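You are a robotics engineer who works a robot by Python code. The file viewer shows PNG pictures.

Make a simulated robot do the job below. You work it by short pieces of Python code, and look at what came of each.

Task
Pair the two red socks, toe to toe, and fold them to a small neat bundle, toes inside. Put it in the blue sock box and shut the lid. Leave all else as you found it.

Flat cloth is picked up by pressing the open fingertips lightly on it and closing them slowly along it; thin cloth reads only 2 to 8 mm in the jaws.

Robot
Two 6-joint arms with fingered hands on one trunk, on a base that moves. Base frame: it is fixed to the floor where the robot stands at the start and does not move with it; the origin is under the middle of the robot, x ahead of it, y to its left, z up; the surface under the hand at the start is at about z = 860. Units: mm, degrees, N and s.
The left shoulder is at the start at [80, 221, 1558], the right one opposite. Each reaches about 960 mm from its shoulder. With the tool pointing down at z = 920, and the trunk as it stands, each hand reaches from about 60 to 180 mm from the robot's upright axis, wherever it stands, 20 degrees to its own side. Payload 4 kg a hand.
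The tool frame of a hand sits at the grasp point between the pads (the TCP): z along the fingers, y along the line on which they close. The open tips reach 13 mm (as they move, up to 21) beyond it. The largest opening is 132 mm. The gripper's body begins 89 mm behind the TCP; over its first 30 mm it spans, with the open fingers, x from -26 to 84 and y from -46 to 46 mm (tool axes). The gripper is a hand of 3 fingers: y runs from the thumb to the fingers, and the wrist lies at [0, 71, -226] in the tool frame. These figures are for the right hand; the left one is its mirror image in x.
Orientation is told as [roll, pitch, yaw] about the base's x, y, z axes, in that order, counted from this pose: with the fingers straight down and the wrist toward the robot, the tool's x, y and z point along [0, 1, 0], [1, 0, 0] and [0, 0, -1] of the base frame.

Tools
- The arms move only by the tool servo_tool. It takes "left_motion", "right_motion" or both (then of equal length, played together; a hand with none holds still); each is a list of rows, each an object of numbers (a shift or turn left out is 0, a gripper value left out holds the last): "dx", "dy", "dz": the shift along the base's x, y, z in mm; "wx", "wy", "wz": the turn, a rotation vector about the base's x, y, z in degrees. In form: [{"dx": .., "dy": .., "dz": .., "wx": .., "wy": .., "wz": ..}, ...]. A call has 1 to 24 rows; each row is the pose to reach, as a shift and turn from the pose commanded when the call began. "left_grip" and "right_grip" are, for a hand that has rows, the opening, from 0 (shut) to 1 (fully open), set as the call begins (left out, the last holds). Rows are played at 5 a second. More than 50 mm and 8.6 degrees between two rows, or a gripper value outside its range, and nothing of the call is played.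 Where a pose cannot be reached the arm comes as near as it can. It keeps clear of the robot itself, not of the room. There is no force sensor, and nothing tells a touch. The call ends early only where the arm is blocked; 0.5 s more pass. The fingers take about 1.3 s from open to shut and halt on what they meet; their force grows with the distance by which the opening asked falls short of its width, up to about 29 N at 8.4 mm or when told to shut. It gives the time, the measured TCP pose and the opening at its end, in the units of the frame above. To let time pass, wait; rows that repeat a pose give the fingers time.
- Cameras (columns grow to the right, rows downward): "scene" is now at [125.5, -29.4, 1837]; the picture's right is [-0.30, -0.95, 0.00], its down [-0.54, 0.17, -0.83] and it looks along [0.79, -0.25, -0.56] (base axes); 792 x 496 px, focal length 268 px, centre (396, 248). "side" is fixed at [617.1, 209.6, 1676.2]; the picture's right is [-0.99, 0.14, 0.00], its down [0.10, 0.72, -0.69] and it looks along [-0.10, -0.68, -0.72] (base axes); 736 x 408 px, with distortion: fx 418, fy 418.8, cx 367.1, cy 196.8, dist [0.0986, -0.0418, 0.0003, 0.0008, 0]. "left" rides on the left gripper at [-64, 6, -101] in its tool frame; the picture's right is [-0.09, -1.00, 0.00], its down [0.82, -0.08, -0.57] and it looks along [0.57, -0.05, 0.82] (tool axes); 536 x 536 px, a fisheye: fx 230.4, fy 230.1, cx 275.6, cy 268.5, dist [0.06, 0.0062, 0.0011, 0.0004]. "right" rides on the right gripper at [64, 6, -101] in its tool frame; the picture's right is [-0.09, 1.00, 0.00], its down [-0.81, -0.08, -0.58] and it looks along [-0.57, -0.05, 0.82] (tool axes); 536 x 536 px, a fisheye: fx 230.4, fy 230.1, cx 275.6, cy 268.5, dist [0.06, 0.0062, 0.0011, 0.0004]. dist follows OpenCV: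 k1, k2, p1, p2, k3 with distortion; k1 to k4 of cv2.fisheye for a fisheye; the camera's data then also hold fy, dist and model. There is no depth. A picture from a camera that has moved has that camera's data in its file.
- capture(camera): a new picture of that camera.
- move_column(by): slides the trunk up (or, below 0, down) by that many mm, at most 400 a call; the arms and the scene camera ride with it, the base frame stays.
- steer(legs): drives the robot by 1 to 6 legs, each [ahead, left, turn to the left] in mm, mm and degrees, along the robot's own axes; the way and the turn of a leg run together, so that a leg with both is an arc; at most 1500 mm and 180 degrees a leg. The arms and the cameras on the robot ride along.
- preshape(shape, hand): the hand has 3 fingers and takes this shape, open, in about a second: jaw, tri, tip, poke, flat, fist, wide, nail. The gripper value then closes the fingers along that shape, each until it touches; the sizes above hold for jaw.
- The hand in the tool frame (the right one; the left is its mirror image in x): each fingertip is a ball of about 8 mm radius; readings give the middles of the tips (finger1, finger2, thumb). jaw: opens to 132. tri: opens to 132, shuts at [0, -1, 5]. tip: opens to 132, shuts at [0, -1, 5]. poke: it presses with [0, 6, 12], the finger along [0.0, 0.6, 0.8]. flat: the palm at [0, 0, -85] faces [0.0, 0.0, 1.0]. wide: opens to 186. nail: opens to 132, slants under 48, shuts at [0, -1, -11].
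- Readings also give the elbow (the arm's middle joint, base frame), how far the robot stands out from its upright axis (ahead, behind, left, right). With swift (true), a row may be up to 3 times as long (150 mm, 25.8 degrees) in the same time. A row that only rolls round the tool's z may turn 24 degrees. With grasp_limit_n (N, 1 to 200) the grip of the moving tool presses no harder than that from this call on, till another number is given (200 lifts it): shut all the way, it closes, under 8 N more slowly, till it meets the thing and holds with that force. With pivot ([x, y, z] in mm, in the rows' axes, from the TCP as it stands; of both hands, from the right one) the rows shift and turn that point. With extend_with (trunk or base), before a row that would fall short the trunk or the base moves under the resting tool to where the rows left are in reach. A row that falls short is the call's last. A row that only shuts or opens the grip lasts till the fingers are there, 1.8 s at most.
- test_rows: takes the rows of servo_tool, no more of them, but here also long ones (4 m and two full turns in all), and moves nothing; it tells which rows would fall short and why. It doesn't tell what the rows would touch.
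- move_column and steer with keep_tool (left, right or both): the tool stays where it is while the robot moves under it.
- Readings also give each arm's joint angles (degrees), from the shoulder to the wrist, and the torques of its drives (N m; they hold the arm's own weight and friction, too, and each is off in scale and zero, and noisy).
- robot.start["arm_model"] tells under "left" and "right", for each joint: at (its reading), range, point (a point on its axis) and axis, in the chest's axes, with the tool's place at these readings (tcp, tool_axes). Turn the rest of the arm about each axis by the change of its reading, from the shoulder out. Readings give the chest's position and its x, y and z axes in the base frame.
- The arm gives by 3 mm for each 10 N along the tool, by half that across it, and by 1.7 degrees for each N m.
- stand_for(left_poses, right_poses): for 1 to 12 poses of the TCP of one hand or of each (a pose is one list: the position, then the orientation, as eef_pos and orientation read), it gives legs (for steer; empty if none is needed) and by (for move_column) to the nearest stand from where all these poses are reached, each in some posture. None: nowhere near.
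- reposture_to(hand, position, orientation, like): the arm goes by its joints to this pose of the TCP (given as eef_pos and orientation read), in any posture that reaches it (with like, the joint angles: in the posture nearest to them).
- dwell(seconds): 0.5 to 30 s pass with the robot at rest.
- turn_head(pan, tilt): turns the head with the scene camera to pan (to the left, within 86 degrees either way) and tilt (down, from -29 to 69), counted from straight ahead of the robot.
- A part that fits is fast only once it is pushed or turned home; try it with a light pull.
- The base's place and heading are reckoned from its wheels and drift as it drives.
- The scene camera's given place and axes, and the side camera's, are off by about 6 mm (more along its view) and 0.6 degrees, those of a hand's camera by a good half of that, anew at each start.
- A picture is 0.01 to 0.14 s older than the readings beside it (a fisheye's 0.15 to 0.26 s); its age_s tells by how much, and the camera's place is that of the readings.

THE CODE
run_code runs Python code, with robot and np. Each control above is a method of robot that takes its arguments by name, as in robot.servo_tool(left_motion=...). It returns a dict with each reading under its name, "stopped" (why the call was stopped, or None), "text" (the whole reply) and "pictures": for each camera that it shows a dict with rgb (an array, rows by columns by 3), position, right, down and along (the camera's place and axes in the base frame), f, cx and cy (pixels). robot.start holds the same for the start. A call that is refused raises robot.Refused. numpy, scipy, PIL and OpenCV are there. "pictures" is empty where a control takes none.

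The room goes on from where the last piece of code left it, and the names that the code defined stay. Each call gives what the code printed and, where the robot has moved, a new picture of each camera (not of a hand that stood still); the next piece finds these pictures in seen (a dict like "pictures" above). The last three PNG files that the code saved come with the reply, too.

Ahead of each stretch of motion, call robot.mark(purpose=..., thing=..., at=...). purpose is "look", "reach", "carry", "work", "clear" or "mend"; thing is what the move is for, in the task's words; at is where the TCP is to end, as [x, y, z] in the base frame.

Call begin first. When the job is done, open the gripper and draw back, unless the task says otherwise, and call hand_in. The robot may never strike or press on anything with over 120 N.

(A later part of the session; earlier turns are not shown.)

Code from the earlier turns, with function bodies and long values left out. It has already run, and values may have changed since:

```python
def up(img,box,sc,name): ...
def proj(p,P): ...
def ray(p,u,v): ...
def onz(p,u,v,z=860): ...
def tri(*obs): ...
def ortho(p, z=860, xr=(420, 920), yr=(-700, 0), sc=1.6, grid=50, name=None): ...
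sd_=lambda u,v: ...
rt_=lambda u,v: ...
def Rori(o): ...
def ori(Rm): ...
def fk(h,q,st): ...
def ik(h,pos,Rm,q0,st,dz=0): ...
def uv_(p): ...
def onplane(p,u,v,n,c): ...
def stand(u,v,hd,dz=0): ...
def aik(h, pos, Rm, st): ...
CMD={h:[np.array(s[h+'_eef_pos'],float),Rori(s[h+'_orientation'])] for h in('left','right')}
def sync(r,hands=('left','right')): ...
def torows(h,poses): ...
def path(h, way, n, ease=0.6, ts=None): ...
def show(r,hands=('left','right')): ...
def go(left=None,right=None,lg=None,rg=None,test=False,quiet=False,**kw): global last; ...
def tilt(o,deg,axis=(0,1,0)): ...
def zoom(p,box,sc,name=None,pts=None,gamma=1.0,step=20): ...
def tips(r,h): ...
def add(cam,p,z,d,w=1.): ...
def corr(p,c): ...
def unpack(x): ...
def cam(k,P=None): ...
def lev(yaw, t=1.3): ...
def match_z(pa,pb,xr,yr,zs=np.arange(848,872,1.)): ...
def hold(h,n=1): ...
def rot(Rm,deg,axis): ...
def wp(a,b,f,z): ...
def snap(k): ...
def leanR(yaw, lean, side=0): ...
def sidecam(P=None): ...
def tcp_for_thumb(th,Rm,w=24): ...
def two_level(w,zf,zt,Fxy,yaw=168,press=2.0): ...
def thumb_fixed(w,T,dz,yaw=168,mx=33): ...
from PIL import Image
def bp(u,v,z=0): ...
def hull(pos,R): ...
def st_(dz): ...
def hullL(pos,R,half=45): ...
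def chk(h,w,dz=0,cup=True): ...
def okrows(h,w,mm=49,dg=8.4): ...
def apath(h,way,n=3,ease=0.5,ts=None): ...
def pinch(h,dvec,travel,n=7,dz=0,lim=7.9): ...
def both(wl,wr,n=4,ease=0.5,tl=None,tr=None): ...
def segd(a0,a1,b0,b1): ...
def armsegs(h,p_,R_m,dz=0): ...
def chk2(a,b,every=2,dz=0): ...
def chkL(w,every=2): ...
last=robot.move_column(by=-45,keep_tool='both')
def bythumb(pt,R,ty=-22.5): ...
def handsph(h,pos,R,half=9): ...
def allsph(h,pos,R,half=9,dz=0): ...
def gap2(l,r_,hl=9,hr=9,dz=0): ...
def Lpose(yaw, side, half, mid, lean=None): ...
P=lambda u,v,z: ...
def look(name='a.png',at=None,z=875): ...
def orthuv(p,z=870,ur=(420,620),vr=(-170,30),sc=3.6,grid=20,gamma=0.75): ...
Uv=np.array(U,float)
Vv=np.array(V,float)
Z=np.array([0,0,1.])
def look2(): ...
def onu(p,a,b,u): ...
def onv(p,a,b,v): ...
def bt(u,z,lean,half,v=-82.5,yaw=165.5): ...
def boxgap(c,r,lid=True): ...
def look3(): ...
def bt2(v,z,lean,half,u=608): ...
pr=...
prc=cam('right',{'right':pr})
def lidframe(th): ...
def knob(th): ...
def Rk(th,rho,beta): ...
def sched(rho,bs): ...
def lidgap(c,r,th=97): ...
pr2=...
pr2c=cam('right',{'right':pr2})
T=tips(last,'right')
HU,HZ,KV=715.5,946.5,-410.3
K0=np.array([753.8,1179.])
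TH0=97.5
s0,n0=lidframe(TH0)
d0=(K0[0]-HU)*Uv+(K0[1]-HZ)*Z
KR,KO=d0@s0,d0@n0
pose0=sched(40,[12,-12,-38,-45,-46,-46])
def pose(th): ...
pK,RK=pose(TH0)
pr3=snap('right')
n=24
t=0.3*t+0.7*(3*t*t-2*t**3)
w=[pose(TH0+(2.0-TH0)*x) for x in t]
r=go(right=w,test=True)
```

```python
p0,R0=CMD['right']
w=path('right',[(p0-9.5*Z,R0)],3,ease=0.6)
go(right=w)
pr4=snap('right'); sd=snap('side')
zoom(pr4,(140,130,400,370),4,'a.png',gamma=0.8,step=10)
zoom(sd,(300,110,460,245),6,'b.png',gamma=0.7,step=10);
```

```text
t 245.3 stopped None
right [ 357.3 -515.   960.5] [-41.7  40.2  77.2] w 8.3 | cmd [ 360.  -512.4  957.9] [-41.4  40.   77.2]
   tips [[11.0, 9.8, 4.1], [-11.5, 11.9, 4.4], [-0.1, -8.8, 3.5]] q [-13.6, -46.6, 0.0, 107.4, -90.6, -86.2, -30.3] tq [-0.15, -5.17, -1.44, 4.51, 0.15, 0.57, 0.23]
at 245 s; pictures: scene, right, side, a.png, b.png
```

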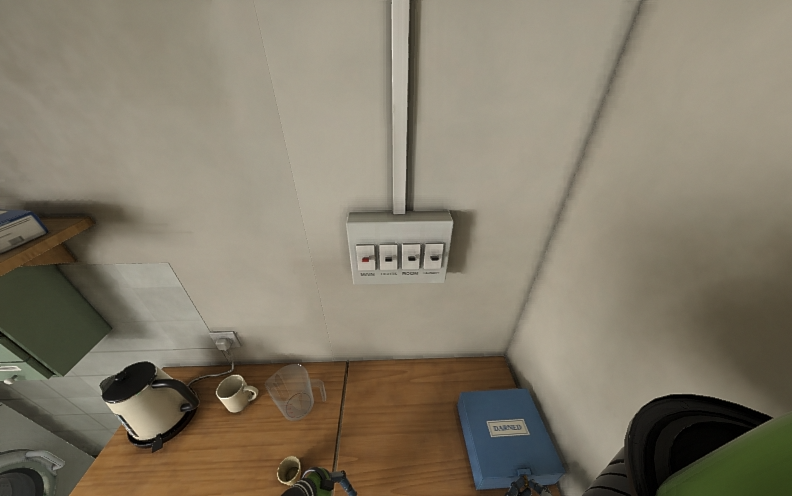

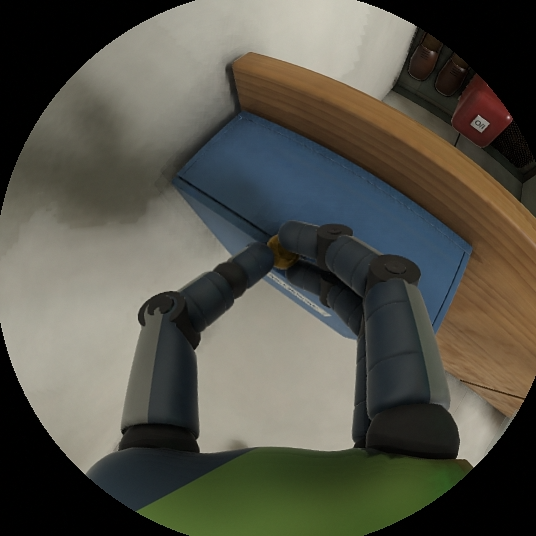

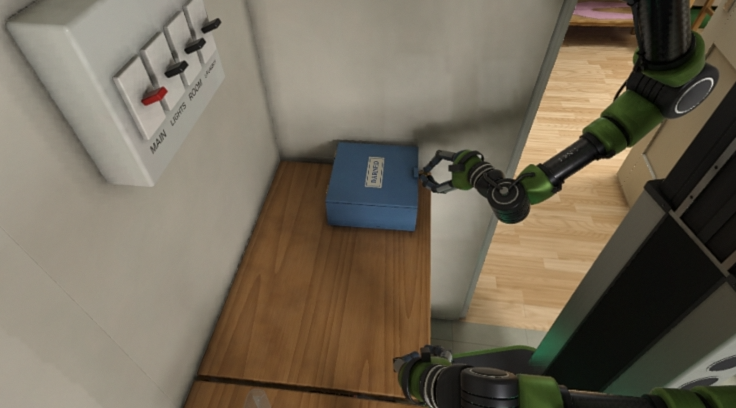

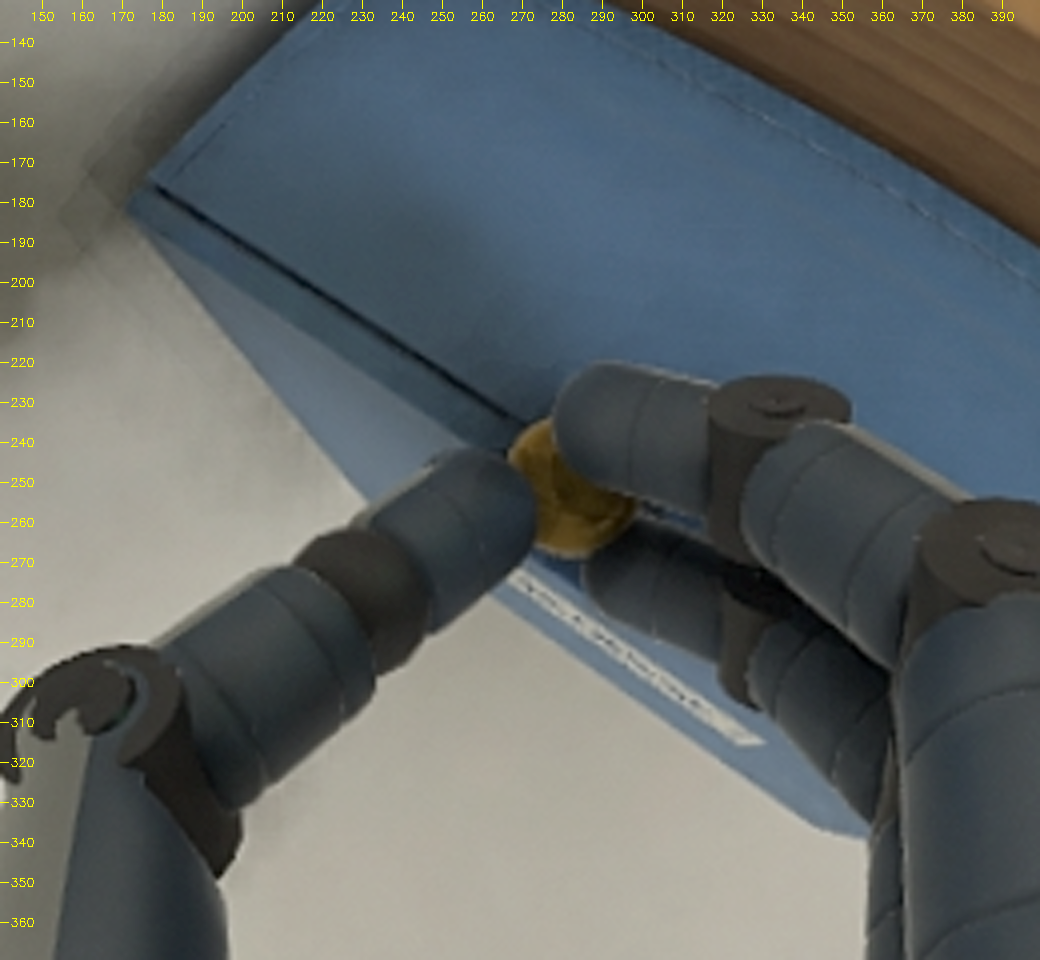

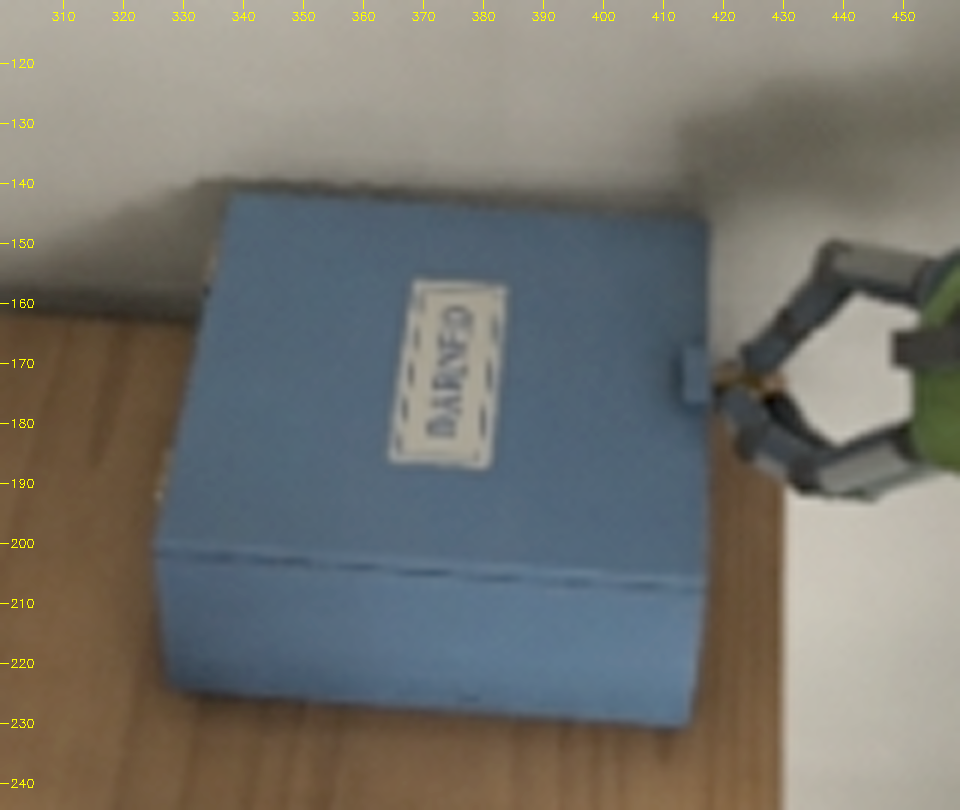

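```python
p0,R0=CMD['right']; print(uv_(p0))
pl0,Rl0=CMD['left']
wr=[(p0-3*Uv+2*Z,R0),(p0-22*Uv+20*Z+12*Vv,R0),(P(455,-345,1060),leanR(90,-28,18))]
wl_=[(pl0+3*Z,Rl0),(pl0+22*Z-5*Uv,leanR(-178,5,-35)),(P(425,55,1010),leanR(-155,5,-18))]
a,b=both(wl_,wr,n=10,ease=0.3,tl=[0,0.3,0.55,1],tr=[0,0.3,0.55,1]); print(len(a))
for i in list(range(0,len(a),2))+[len(a)-1]:
    hf=min(12+8*i,45)
    c,r,q,D=allsph('right',*b[i],hf,0); cl,rl,ql,Dl=allsph('left',*a[i],hf,0)
    print(uv_(b[i][0]).round(),q.round(),boxgap(c,r,False),lidgap(c,r,0),'| L',ql[4:].round(),'zmin %.0f cup %.0f'%((cl[:,2]-rl).min(),(np.hypot(cl[:,0]-590,cl[:,1]-60)-rl-40).min()),gap2(a[i],b[i],hf,hf)[:8])
r=go(left=a,right=b,test=True)
```

```text
[ 476.8 -406.   957.9]
10
[ 477. -406.  958.] [-12. -46.   0. 107. -91. -85. -31.] {'front': 4, 'back': 213, 'left': 37, 'right': 89, 'wall': 78, 'zmin': 924} lid -1 knob -7 wall 78 | L [  33.  -44. -171.] zmin 889 cup -2 gap 243 
[ 474. -406.  960.] [-14. -46.   0. 107. -90. -86. -31.] {'front': 3, 'back': 216, 'left': 39, 'right': 82, 'wall': 78, 'zmin': 924} lid 2 knob 10 wall 78 | L [  32.  -45. -171.] zmin 893 cup -2 gap 243 
[ 457. -398.  973.] [ -42.  -48.    0.  110.  -76. -111.  -29.] {'front': 20, 'back': 233, 'left': 48, 'right': 94, 'wall': -12, 'zmin': 927} lid 19 knob 33 wall -12 | L [  22.  -42. -159.] zmin 908 cup 16 gap 235 
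[ 452. -379. 1001.] [ -39.  -49.    0.  122.  -72. -111.  -41.] {'front': 39, 'back': 242, 'left': 49, 'right': 122, 'wall': -8, 'zmin': 958} lid 33 knob 55 wall -8 | L [  -4.  -50. -130.] zmin 937 cup 47 gap 214 
[ 452. -356. 1041.] [ -31.  -47.    0.  134.  -70. -110.  -58.] {'front': 74, 'back': 251, 'left': 74, 'right': 159, 'wall': 22, 'zmin': 1002} lid 64 knob 90 wall 22 | L [ -21.  -66. -112.] zmin 975 cup 78 gap 179 
[ 455. -345. 1060.] [ -28.  -45.    0.  138.  -69. -111.  -66.] {'front': 91, 'back': 255, 'left': 91, 'right': 177, 'wall': 39, 'zmin': 1024} lid 81 knob 108 wall 39 | L [ -26.  -74. -108.] zmin 994 cup 81 gap 163 
right hand would fall short: row 6 (row 6: joint 5 at its end (1 is at the shoulder); short by 9.0 mm and 2.0 degrees; another posture of the arm reaches the last pose; with extend_with the robot looks for a place from which the rows are in reach)
left fingertips at the last pose, as now bent (base frame): [[410.0, -48.0, 1001.0], [420.0, -69.0, 1008.0], [438.0, -49.0, 1003.0]]
right fingertips at the last pose, as now bent (base frame): [[345.0, -444.0, 1048.0], [368.0, -443.0, 1054.0], [353.0, -461.0, 1061.0]]
at 245 s; pictures: scene, side
```

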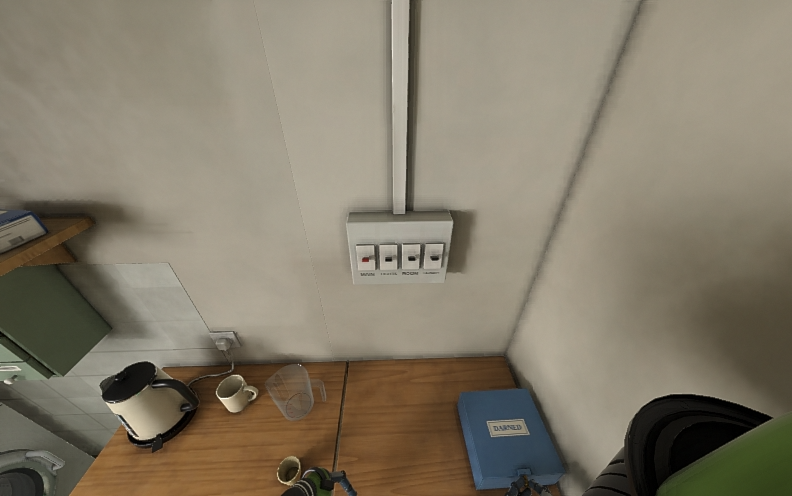

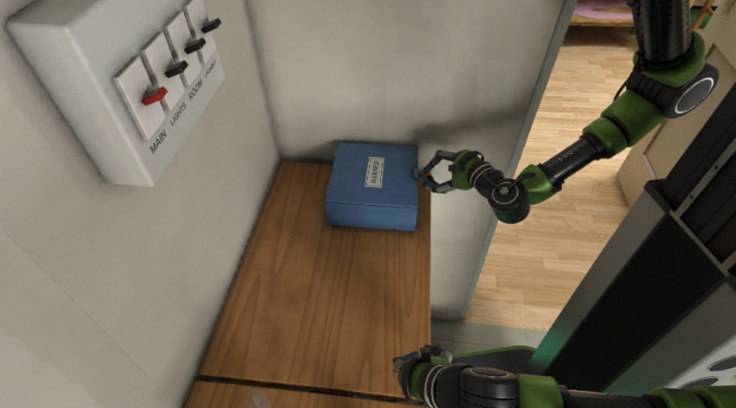

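```python
wr=[(p0-3*Uv+2*Z,Rk(2,40,-47)),(P(456,-406,970),Rk(2,38,-55)),(P(470,-392,1055),Rk(2,32,-68))]
a,b=both(wl_,wr,n=10,ease=0.3,tl=[0,0.3,0.55,1],tr=[0,0.3,0.58,1]); print(len(a))
for i in range(len(a)):
    hf=min(12+8*i,45)
    c,r,q,D=allsph('right',*b[i],hf,0)
    print(uv_(b[i][0]).round(),q.round(),boxgap(c,r,False)['front'],lidgap(c,r,0))
r=go(left=a,right=b,test=True)
```

```text
10
[ 477. -406.  958.] [-12. -46.   0. 107. -91. -85. -31.] 3 lid -1 knob -7 wall 78
[ 476. -406.  959.] [-13. -46.   0. 107. -90. -86. -32.] 2 lid 0 knob 1 wall 78
[ 474. -406.  960.] [-14. -46.   0. 107. -89. -87. -32.] 3 lid 2 knob 10 wall 78
[ 469. -406.  962.] [-16. -46.   0. 109. -86. -89. -35.] 8 lid 8 knob 18 wall 78
[ 459. -407.  966.] [-19. -47.   0. 112. -83. -93. -38.] 17 lid 18 knob 25 wall 65
[ 456. -405.  973.] [-18. -47.   0. 115. -80. -94. -43.] 21 lid 20 knob 26 wall 67
[ 457. -403.  987.] [-15. -47.   0. 119. -78. -94. -49.] 25 lid 20 knob 29 wall 78
[ 459. -400. 1008.] [-12. -46.   0. 125. -77. -94. -57.] 38 lid 29 knob 38 wall 81
[ 464. -396. 1032.] [-10. -45.   0. 130. -75. -95. -64.] 57 lid 47 knob 52 wall 84
[ 470. -392. 1055.] [ -8. -43.   0. 134. -74. -97. -72.] 78 lid 68 knob 71 wall 87
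every row is in reach
left fingertips at the last pose, as now bent (base frame): [[410.0, -48.0, 1001.0], [420.0, -69.0, 1008.0], [438.0, -49.0, 1003.0]]
right fingertips at the last pose, as now bent (base frame): [[348.0, -494.0, 1042.0], [371.0, -493.0, 1048.0], [355.0, -510.0, 1057.0]]
at 245 s; pictures: scene, side
```

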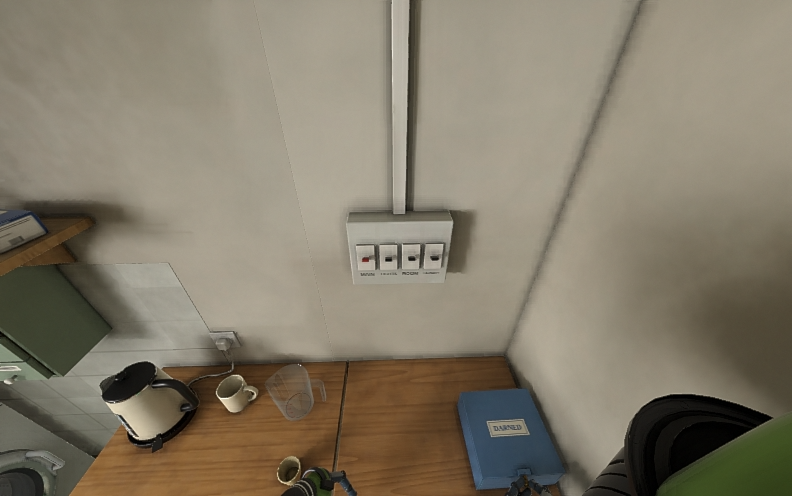

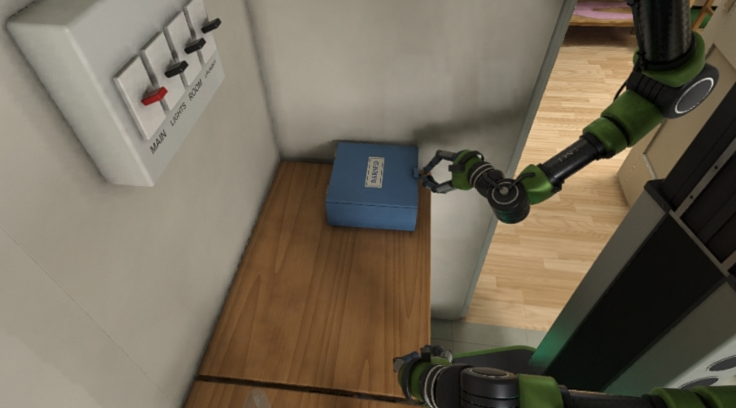

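```python
wr=[(p0-3*Uv+2*Z,Rk(2,40,-47)),(P(456,-406,970),Rk(2,38,-55)),(P(485,-375,1110),Rk(2,30,-72))]
a,b=both(wl_,wr,n=13,ease=0.3,tl=[0,0.25,0.48,1],tr=[0,0.25,0.48,1]); print(len(a))
for i in range(4,len(a),2):
    c,r,q,D=allsph('right',*b[i],48,0); print(uv_(b[i][0]).round(),q.round(),lidgap(c,r,0))
r=go(left=a,right=b,test=True)
if 'every row is in reach' in r['text']:
    robot.mark(purpose='clear',thing='lid of the blue sock box',at=list(map(float,b[-1][0].round())))
    go(left=a,right=b,lg=0.6,rg=0.6,grasp_limit_n=200)
    pr5=snap('right'); sd=snap('side'); psn=snap('scene')
    zoom(sd,(300,110,460,245),6,'a.png',gamma=0.7,step=10)
    s0_=robot.start['pictures']
    Image.fromarray(np.vstack([s0_['side']['rgb'],sd['rgb']])).save('b.png')
    Image.fromarray(np.vstack([s0_['scene']['rgb'],psn['rgb']])).save('c.png')
```

```text
13
[ 464. -407.  963.] [-17. -46.   0. 110. -84. -91. -37.] lid 15 knob 29 wall 71
[ 456. -404.  976.] [-17. -47.   0. 116. -79. -94. -44.] lid 20 knob 29 wall 69
[ 459. -397. 1011.] [-14. -46.   0. 125. -76. -95. -57.] lid 30 knob 42 wall 81
[ 470. -386. 1060.] [-11. -43.   0. 135. -74. -99. -72.] lid 71 knob 78 wall 90
[ 485. -375. 1110.] [  -9.  -37.    0.  142.  -74. -104.  -88.] lid 117 knob 126 wall 101
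every row is in reach
left fingertips at the last pose, as now bent (base frame): [[410.0, -48.0, 1001.0], [420.0, -69.0, 1008.0], [438.0, -49.0, 1003.0]]
right fingertips at the last pose, as now bent (base frame): [[366.0, -480.0, 1098.0], [390.0, -481.0, 1103.0], [374.0, -497.0, 1111.0]]
t 249.2 stopped None
left [ 427.7  -52.  1007.6] [  18.3   -4.8 -156.7] w 77.5 | cmd [ 425.2  -53.2 1010. ] [  18.1   -4.8 -156.5]
   tips [[-11.9, 47.6, 5.1], [12.3, 46.7, 4.6], [-0.5, -48.8, 4.1]] q [-40.7, -31.0, 0.0, 133.8, -25.5, -73.0, -108.2] tq [0.15, -1.12, -0.61, 7.56, -0.4, 0.48, -0.09]
right [ 375.4 -489.9 1106.6] [-15.7  30.3  76.7] w 78.5 | cmd [ 375.7 -484.5 1110. ] [-15.7  30.   76.7]
   tips [[12.6, 46.8, 4.8], [-12.0, 46.9, 4.6], [0.0, -48.6, 4.2]] q [-8.4, -37.8, 0.0, 142.4, -74.3, -103.4, -86.9] tq [1.13, -3.42, -1.53, 7.36, -0.76, 0.06, 0.1]
at 249 s; pictures: scene, right, left, side, a.png, b.png, c.png
```

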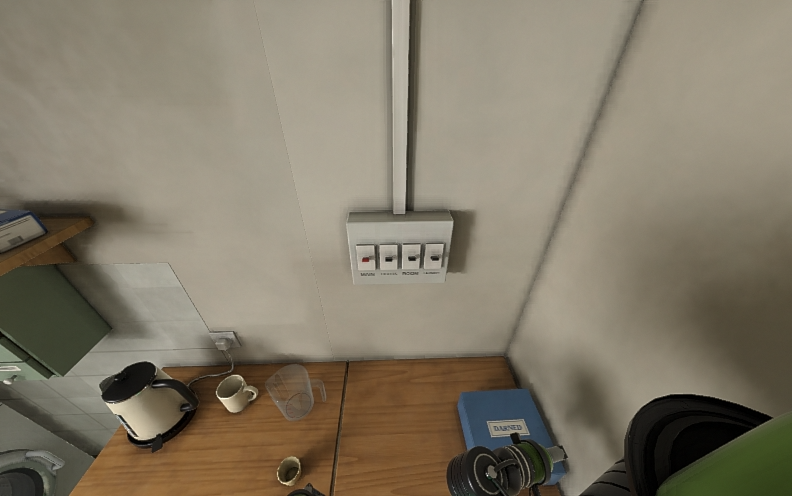

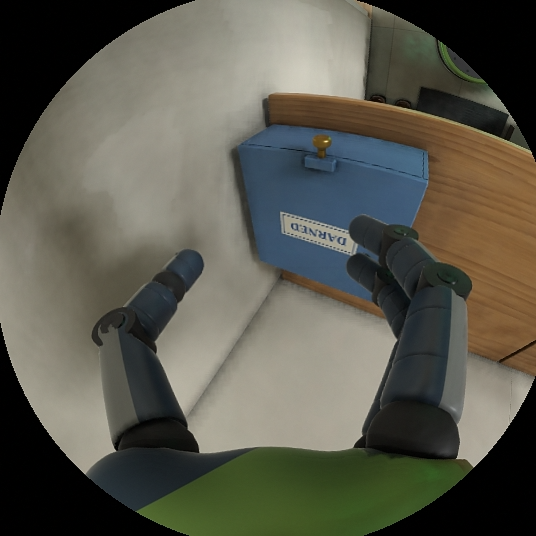

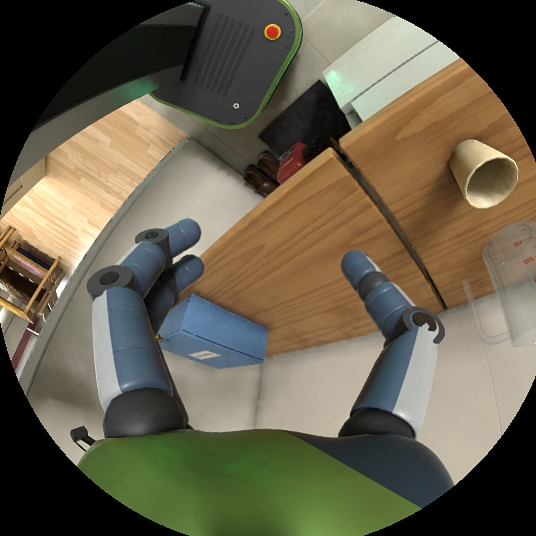

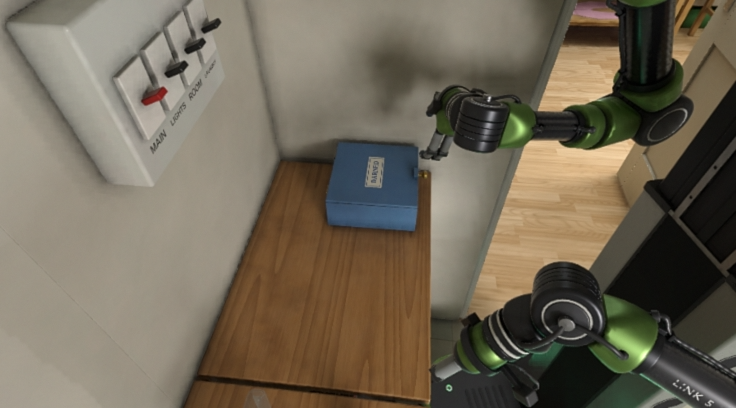

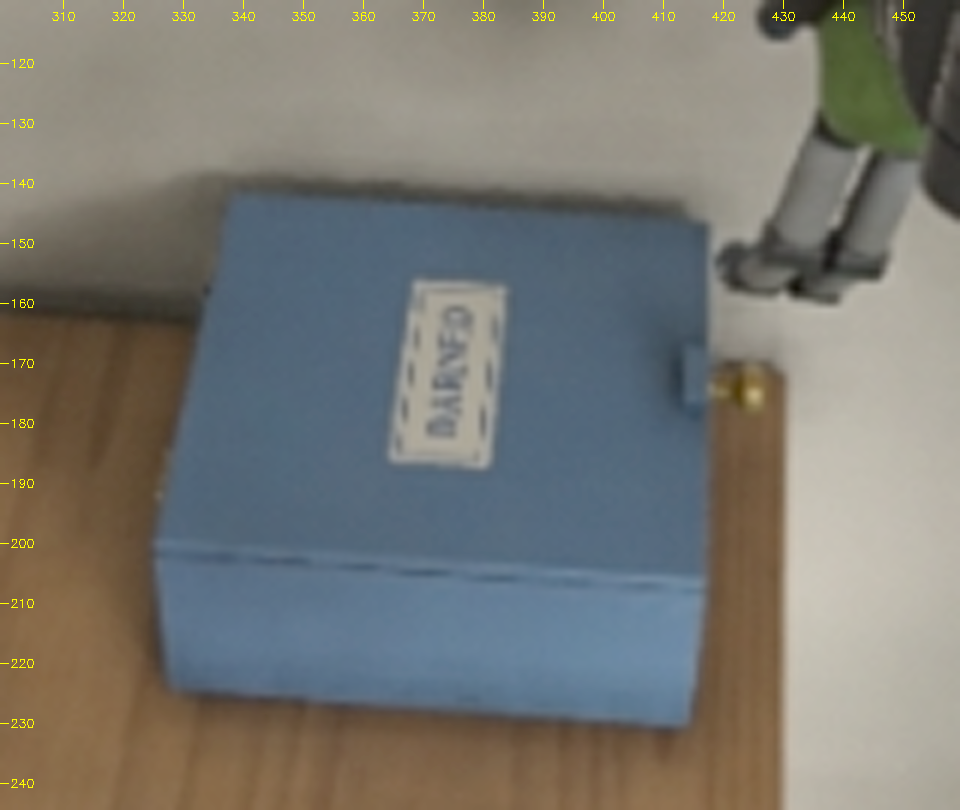

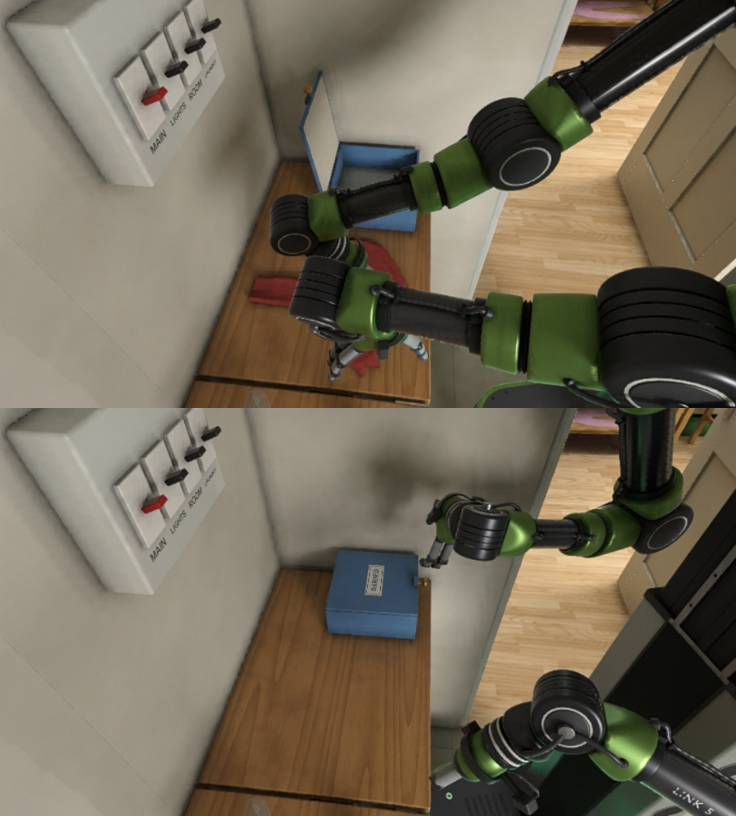

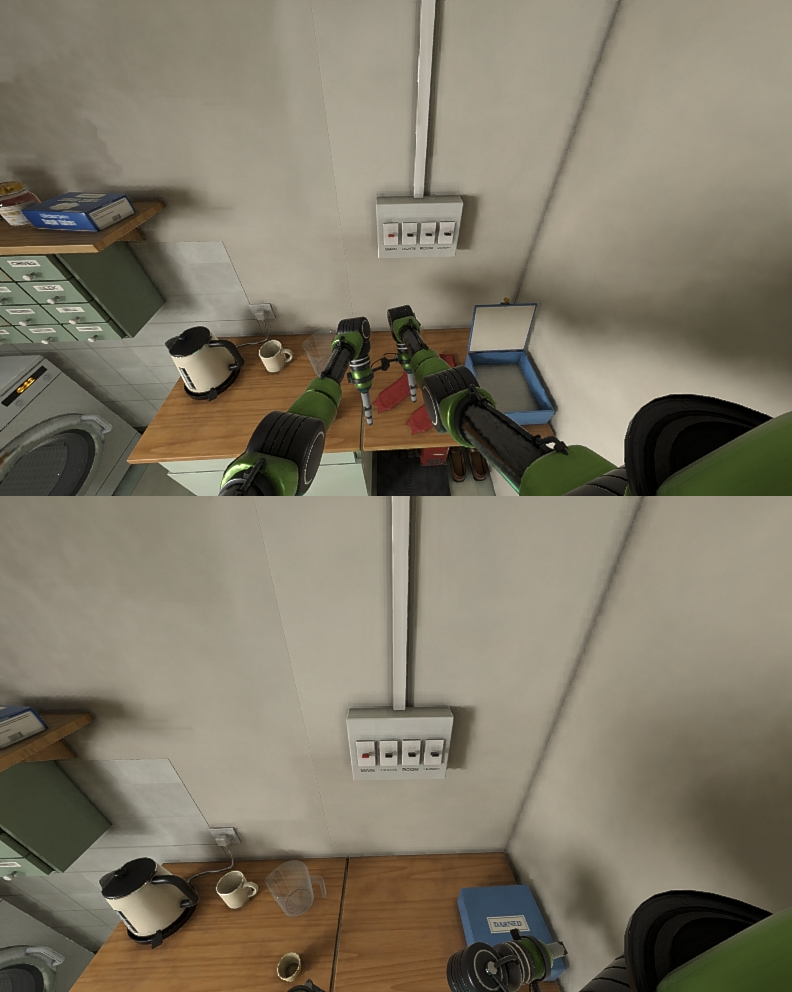

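Request:
hand_in()

```text
Handed in.
```

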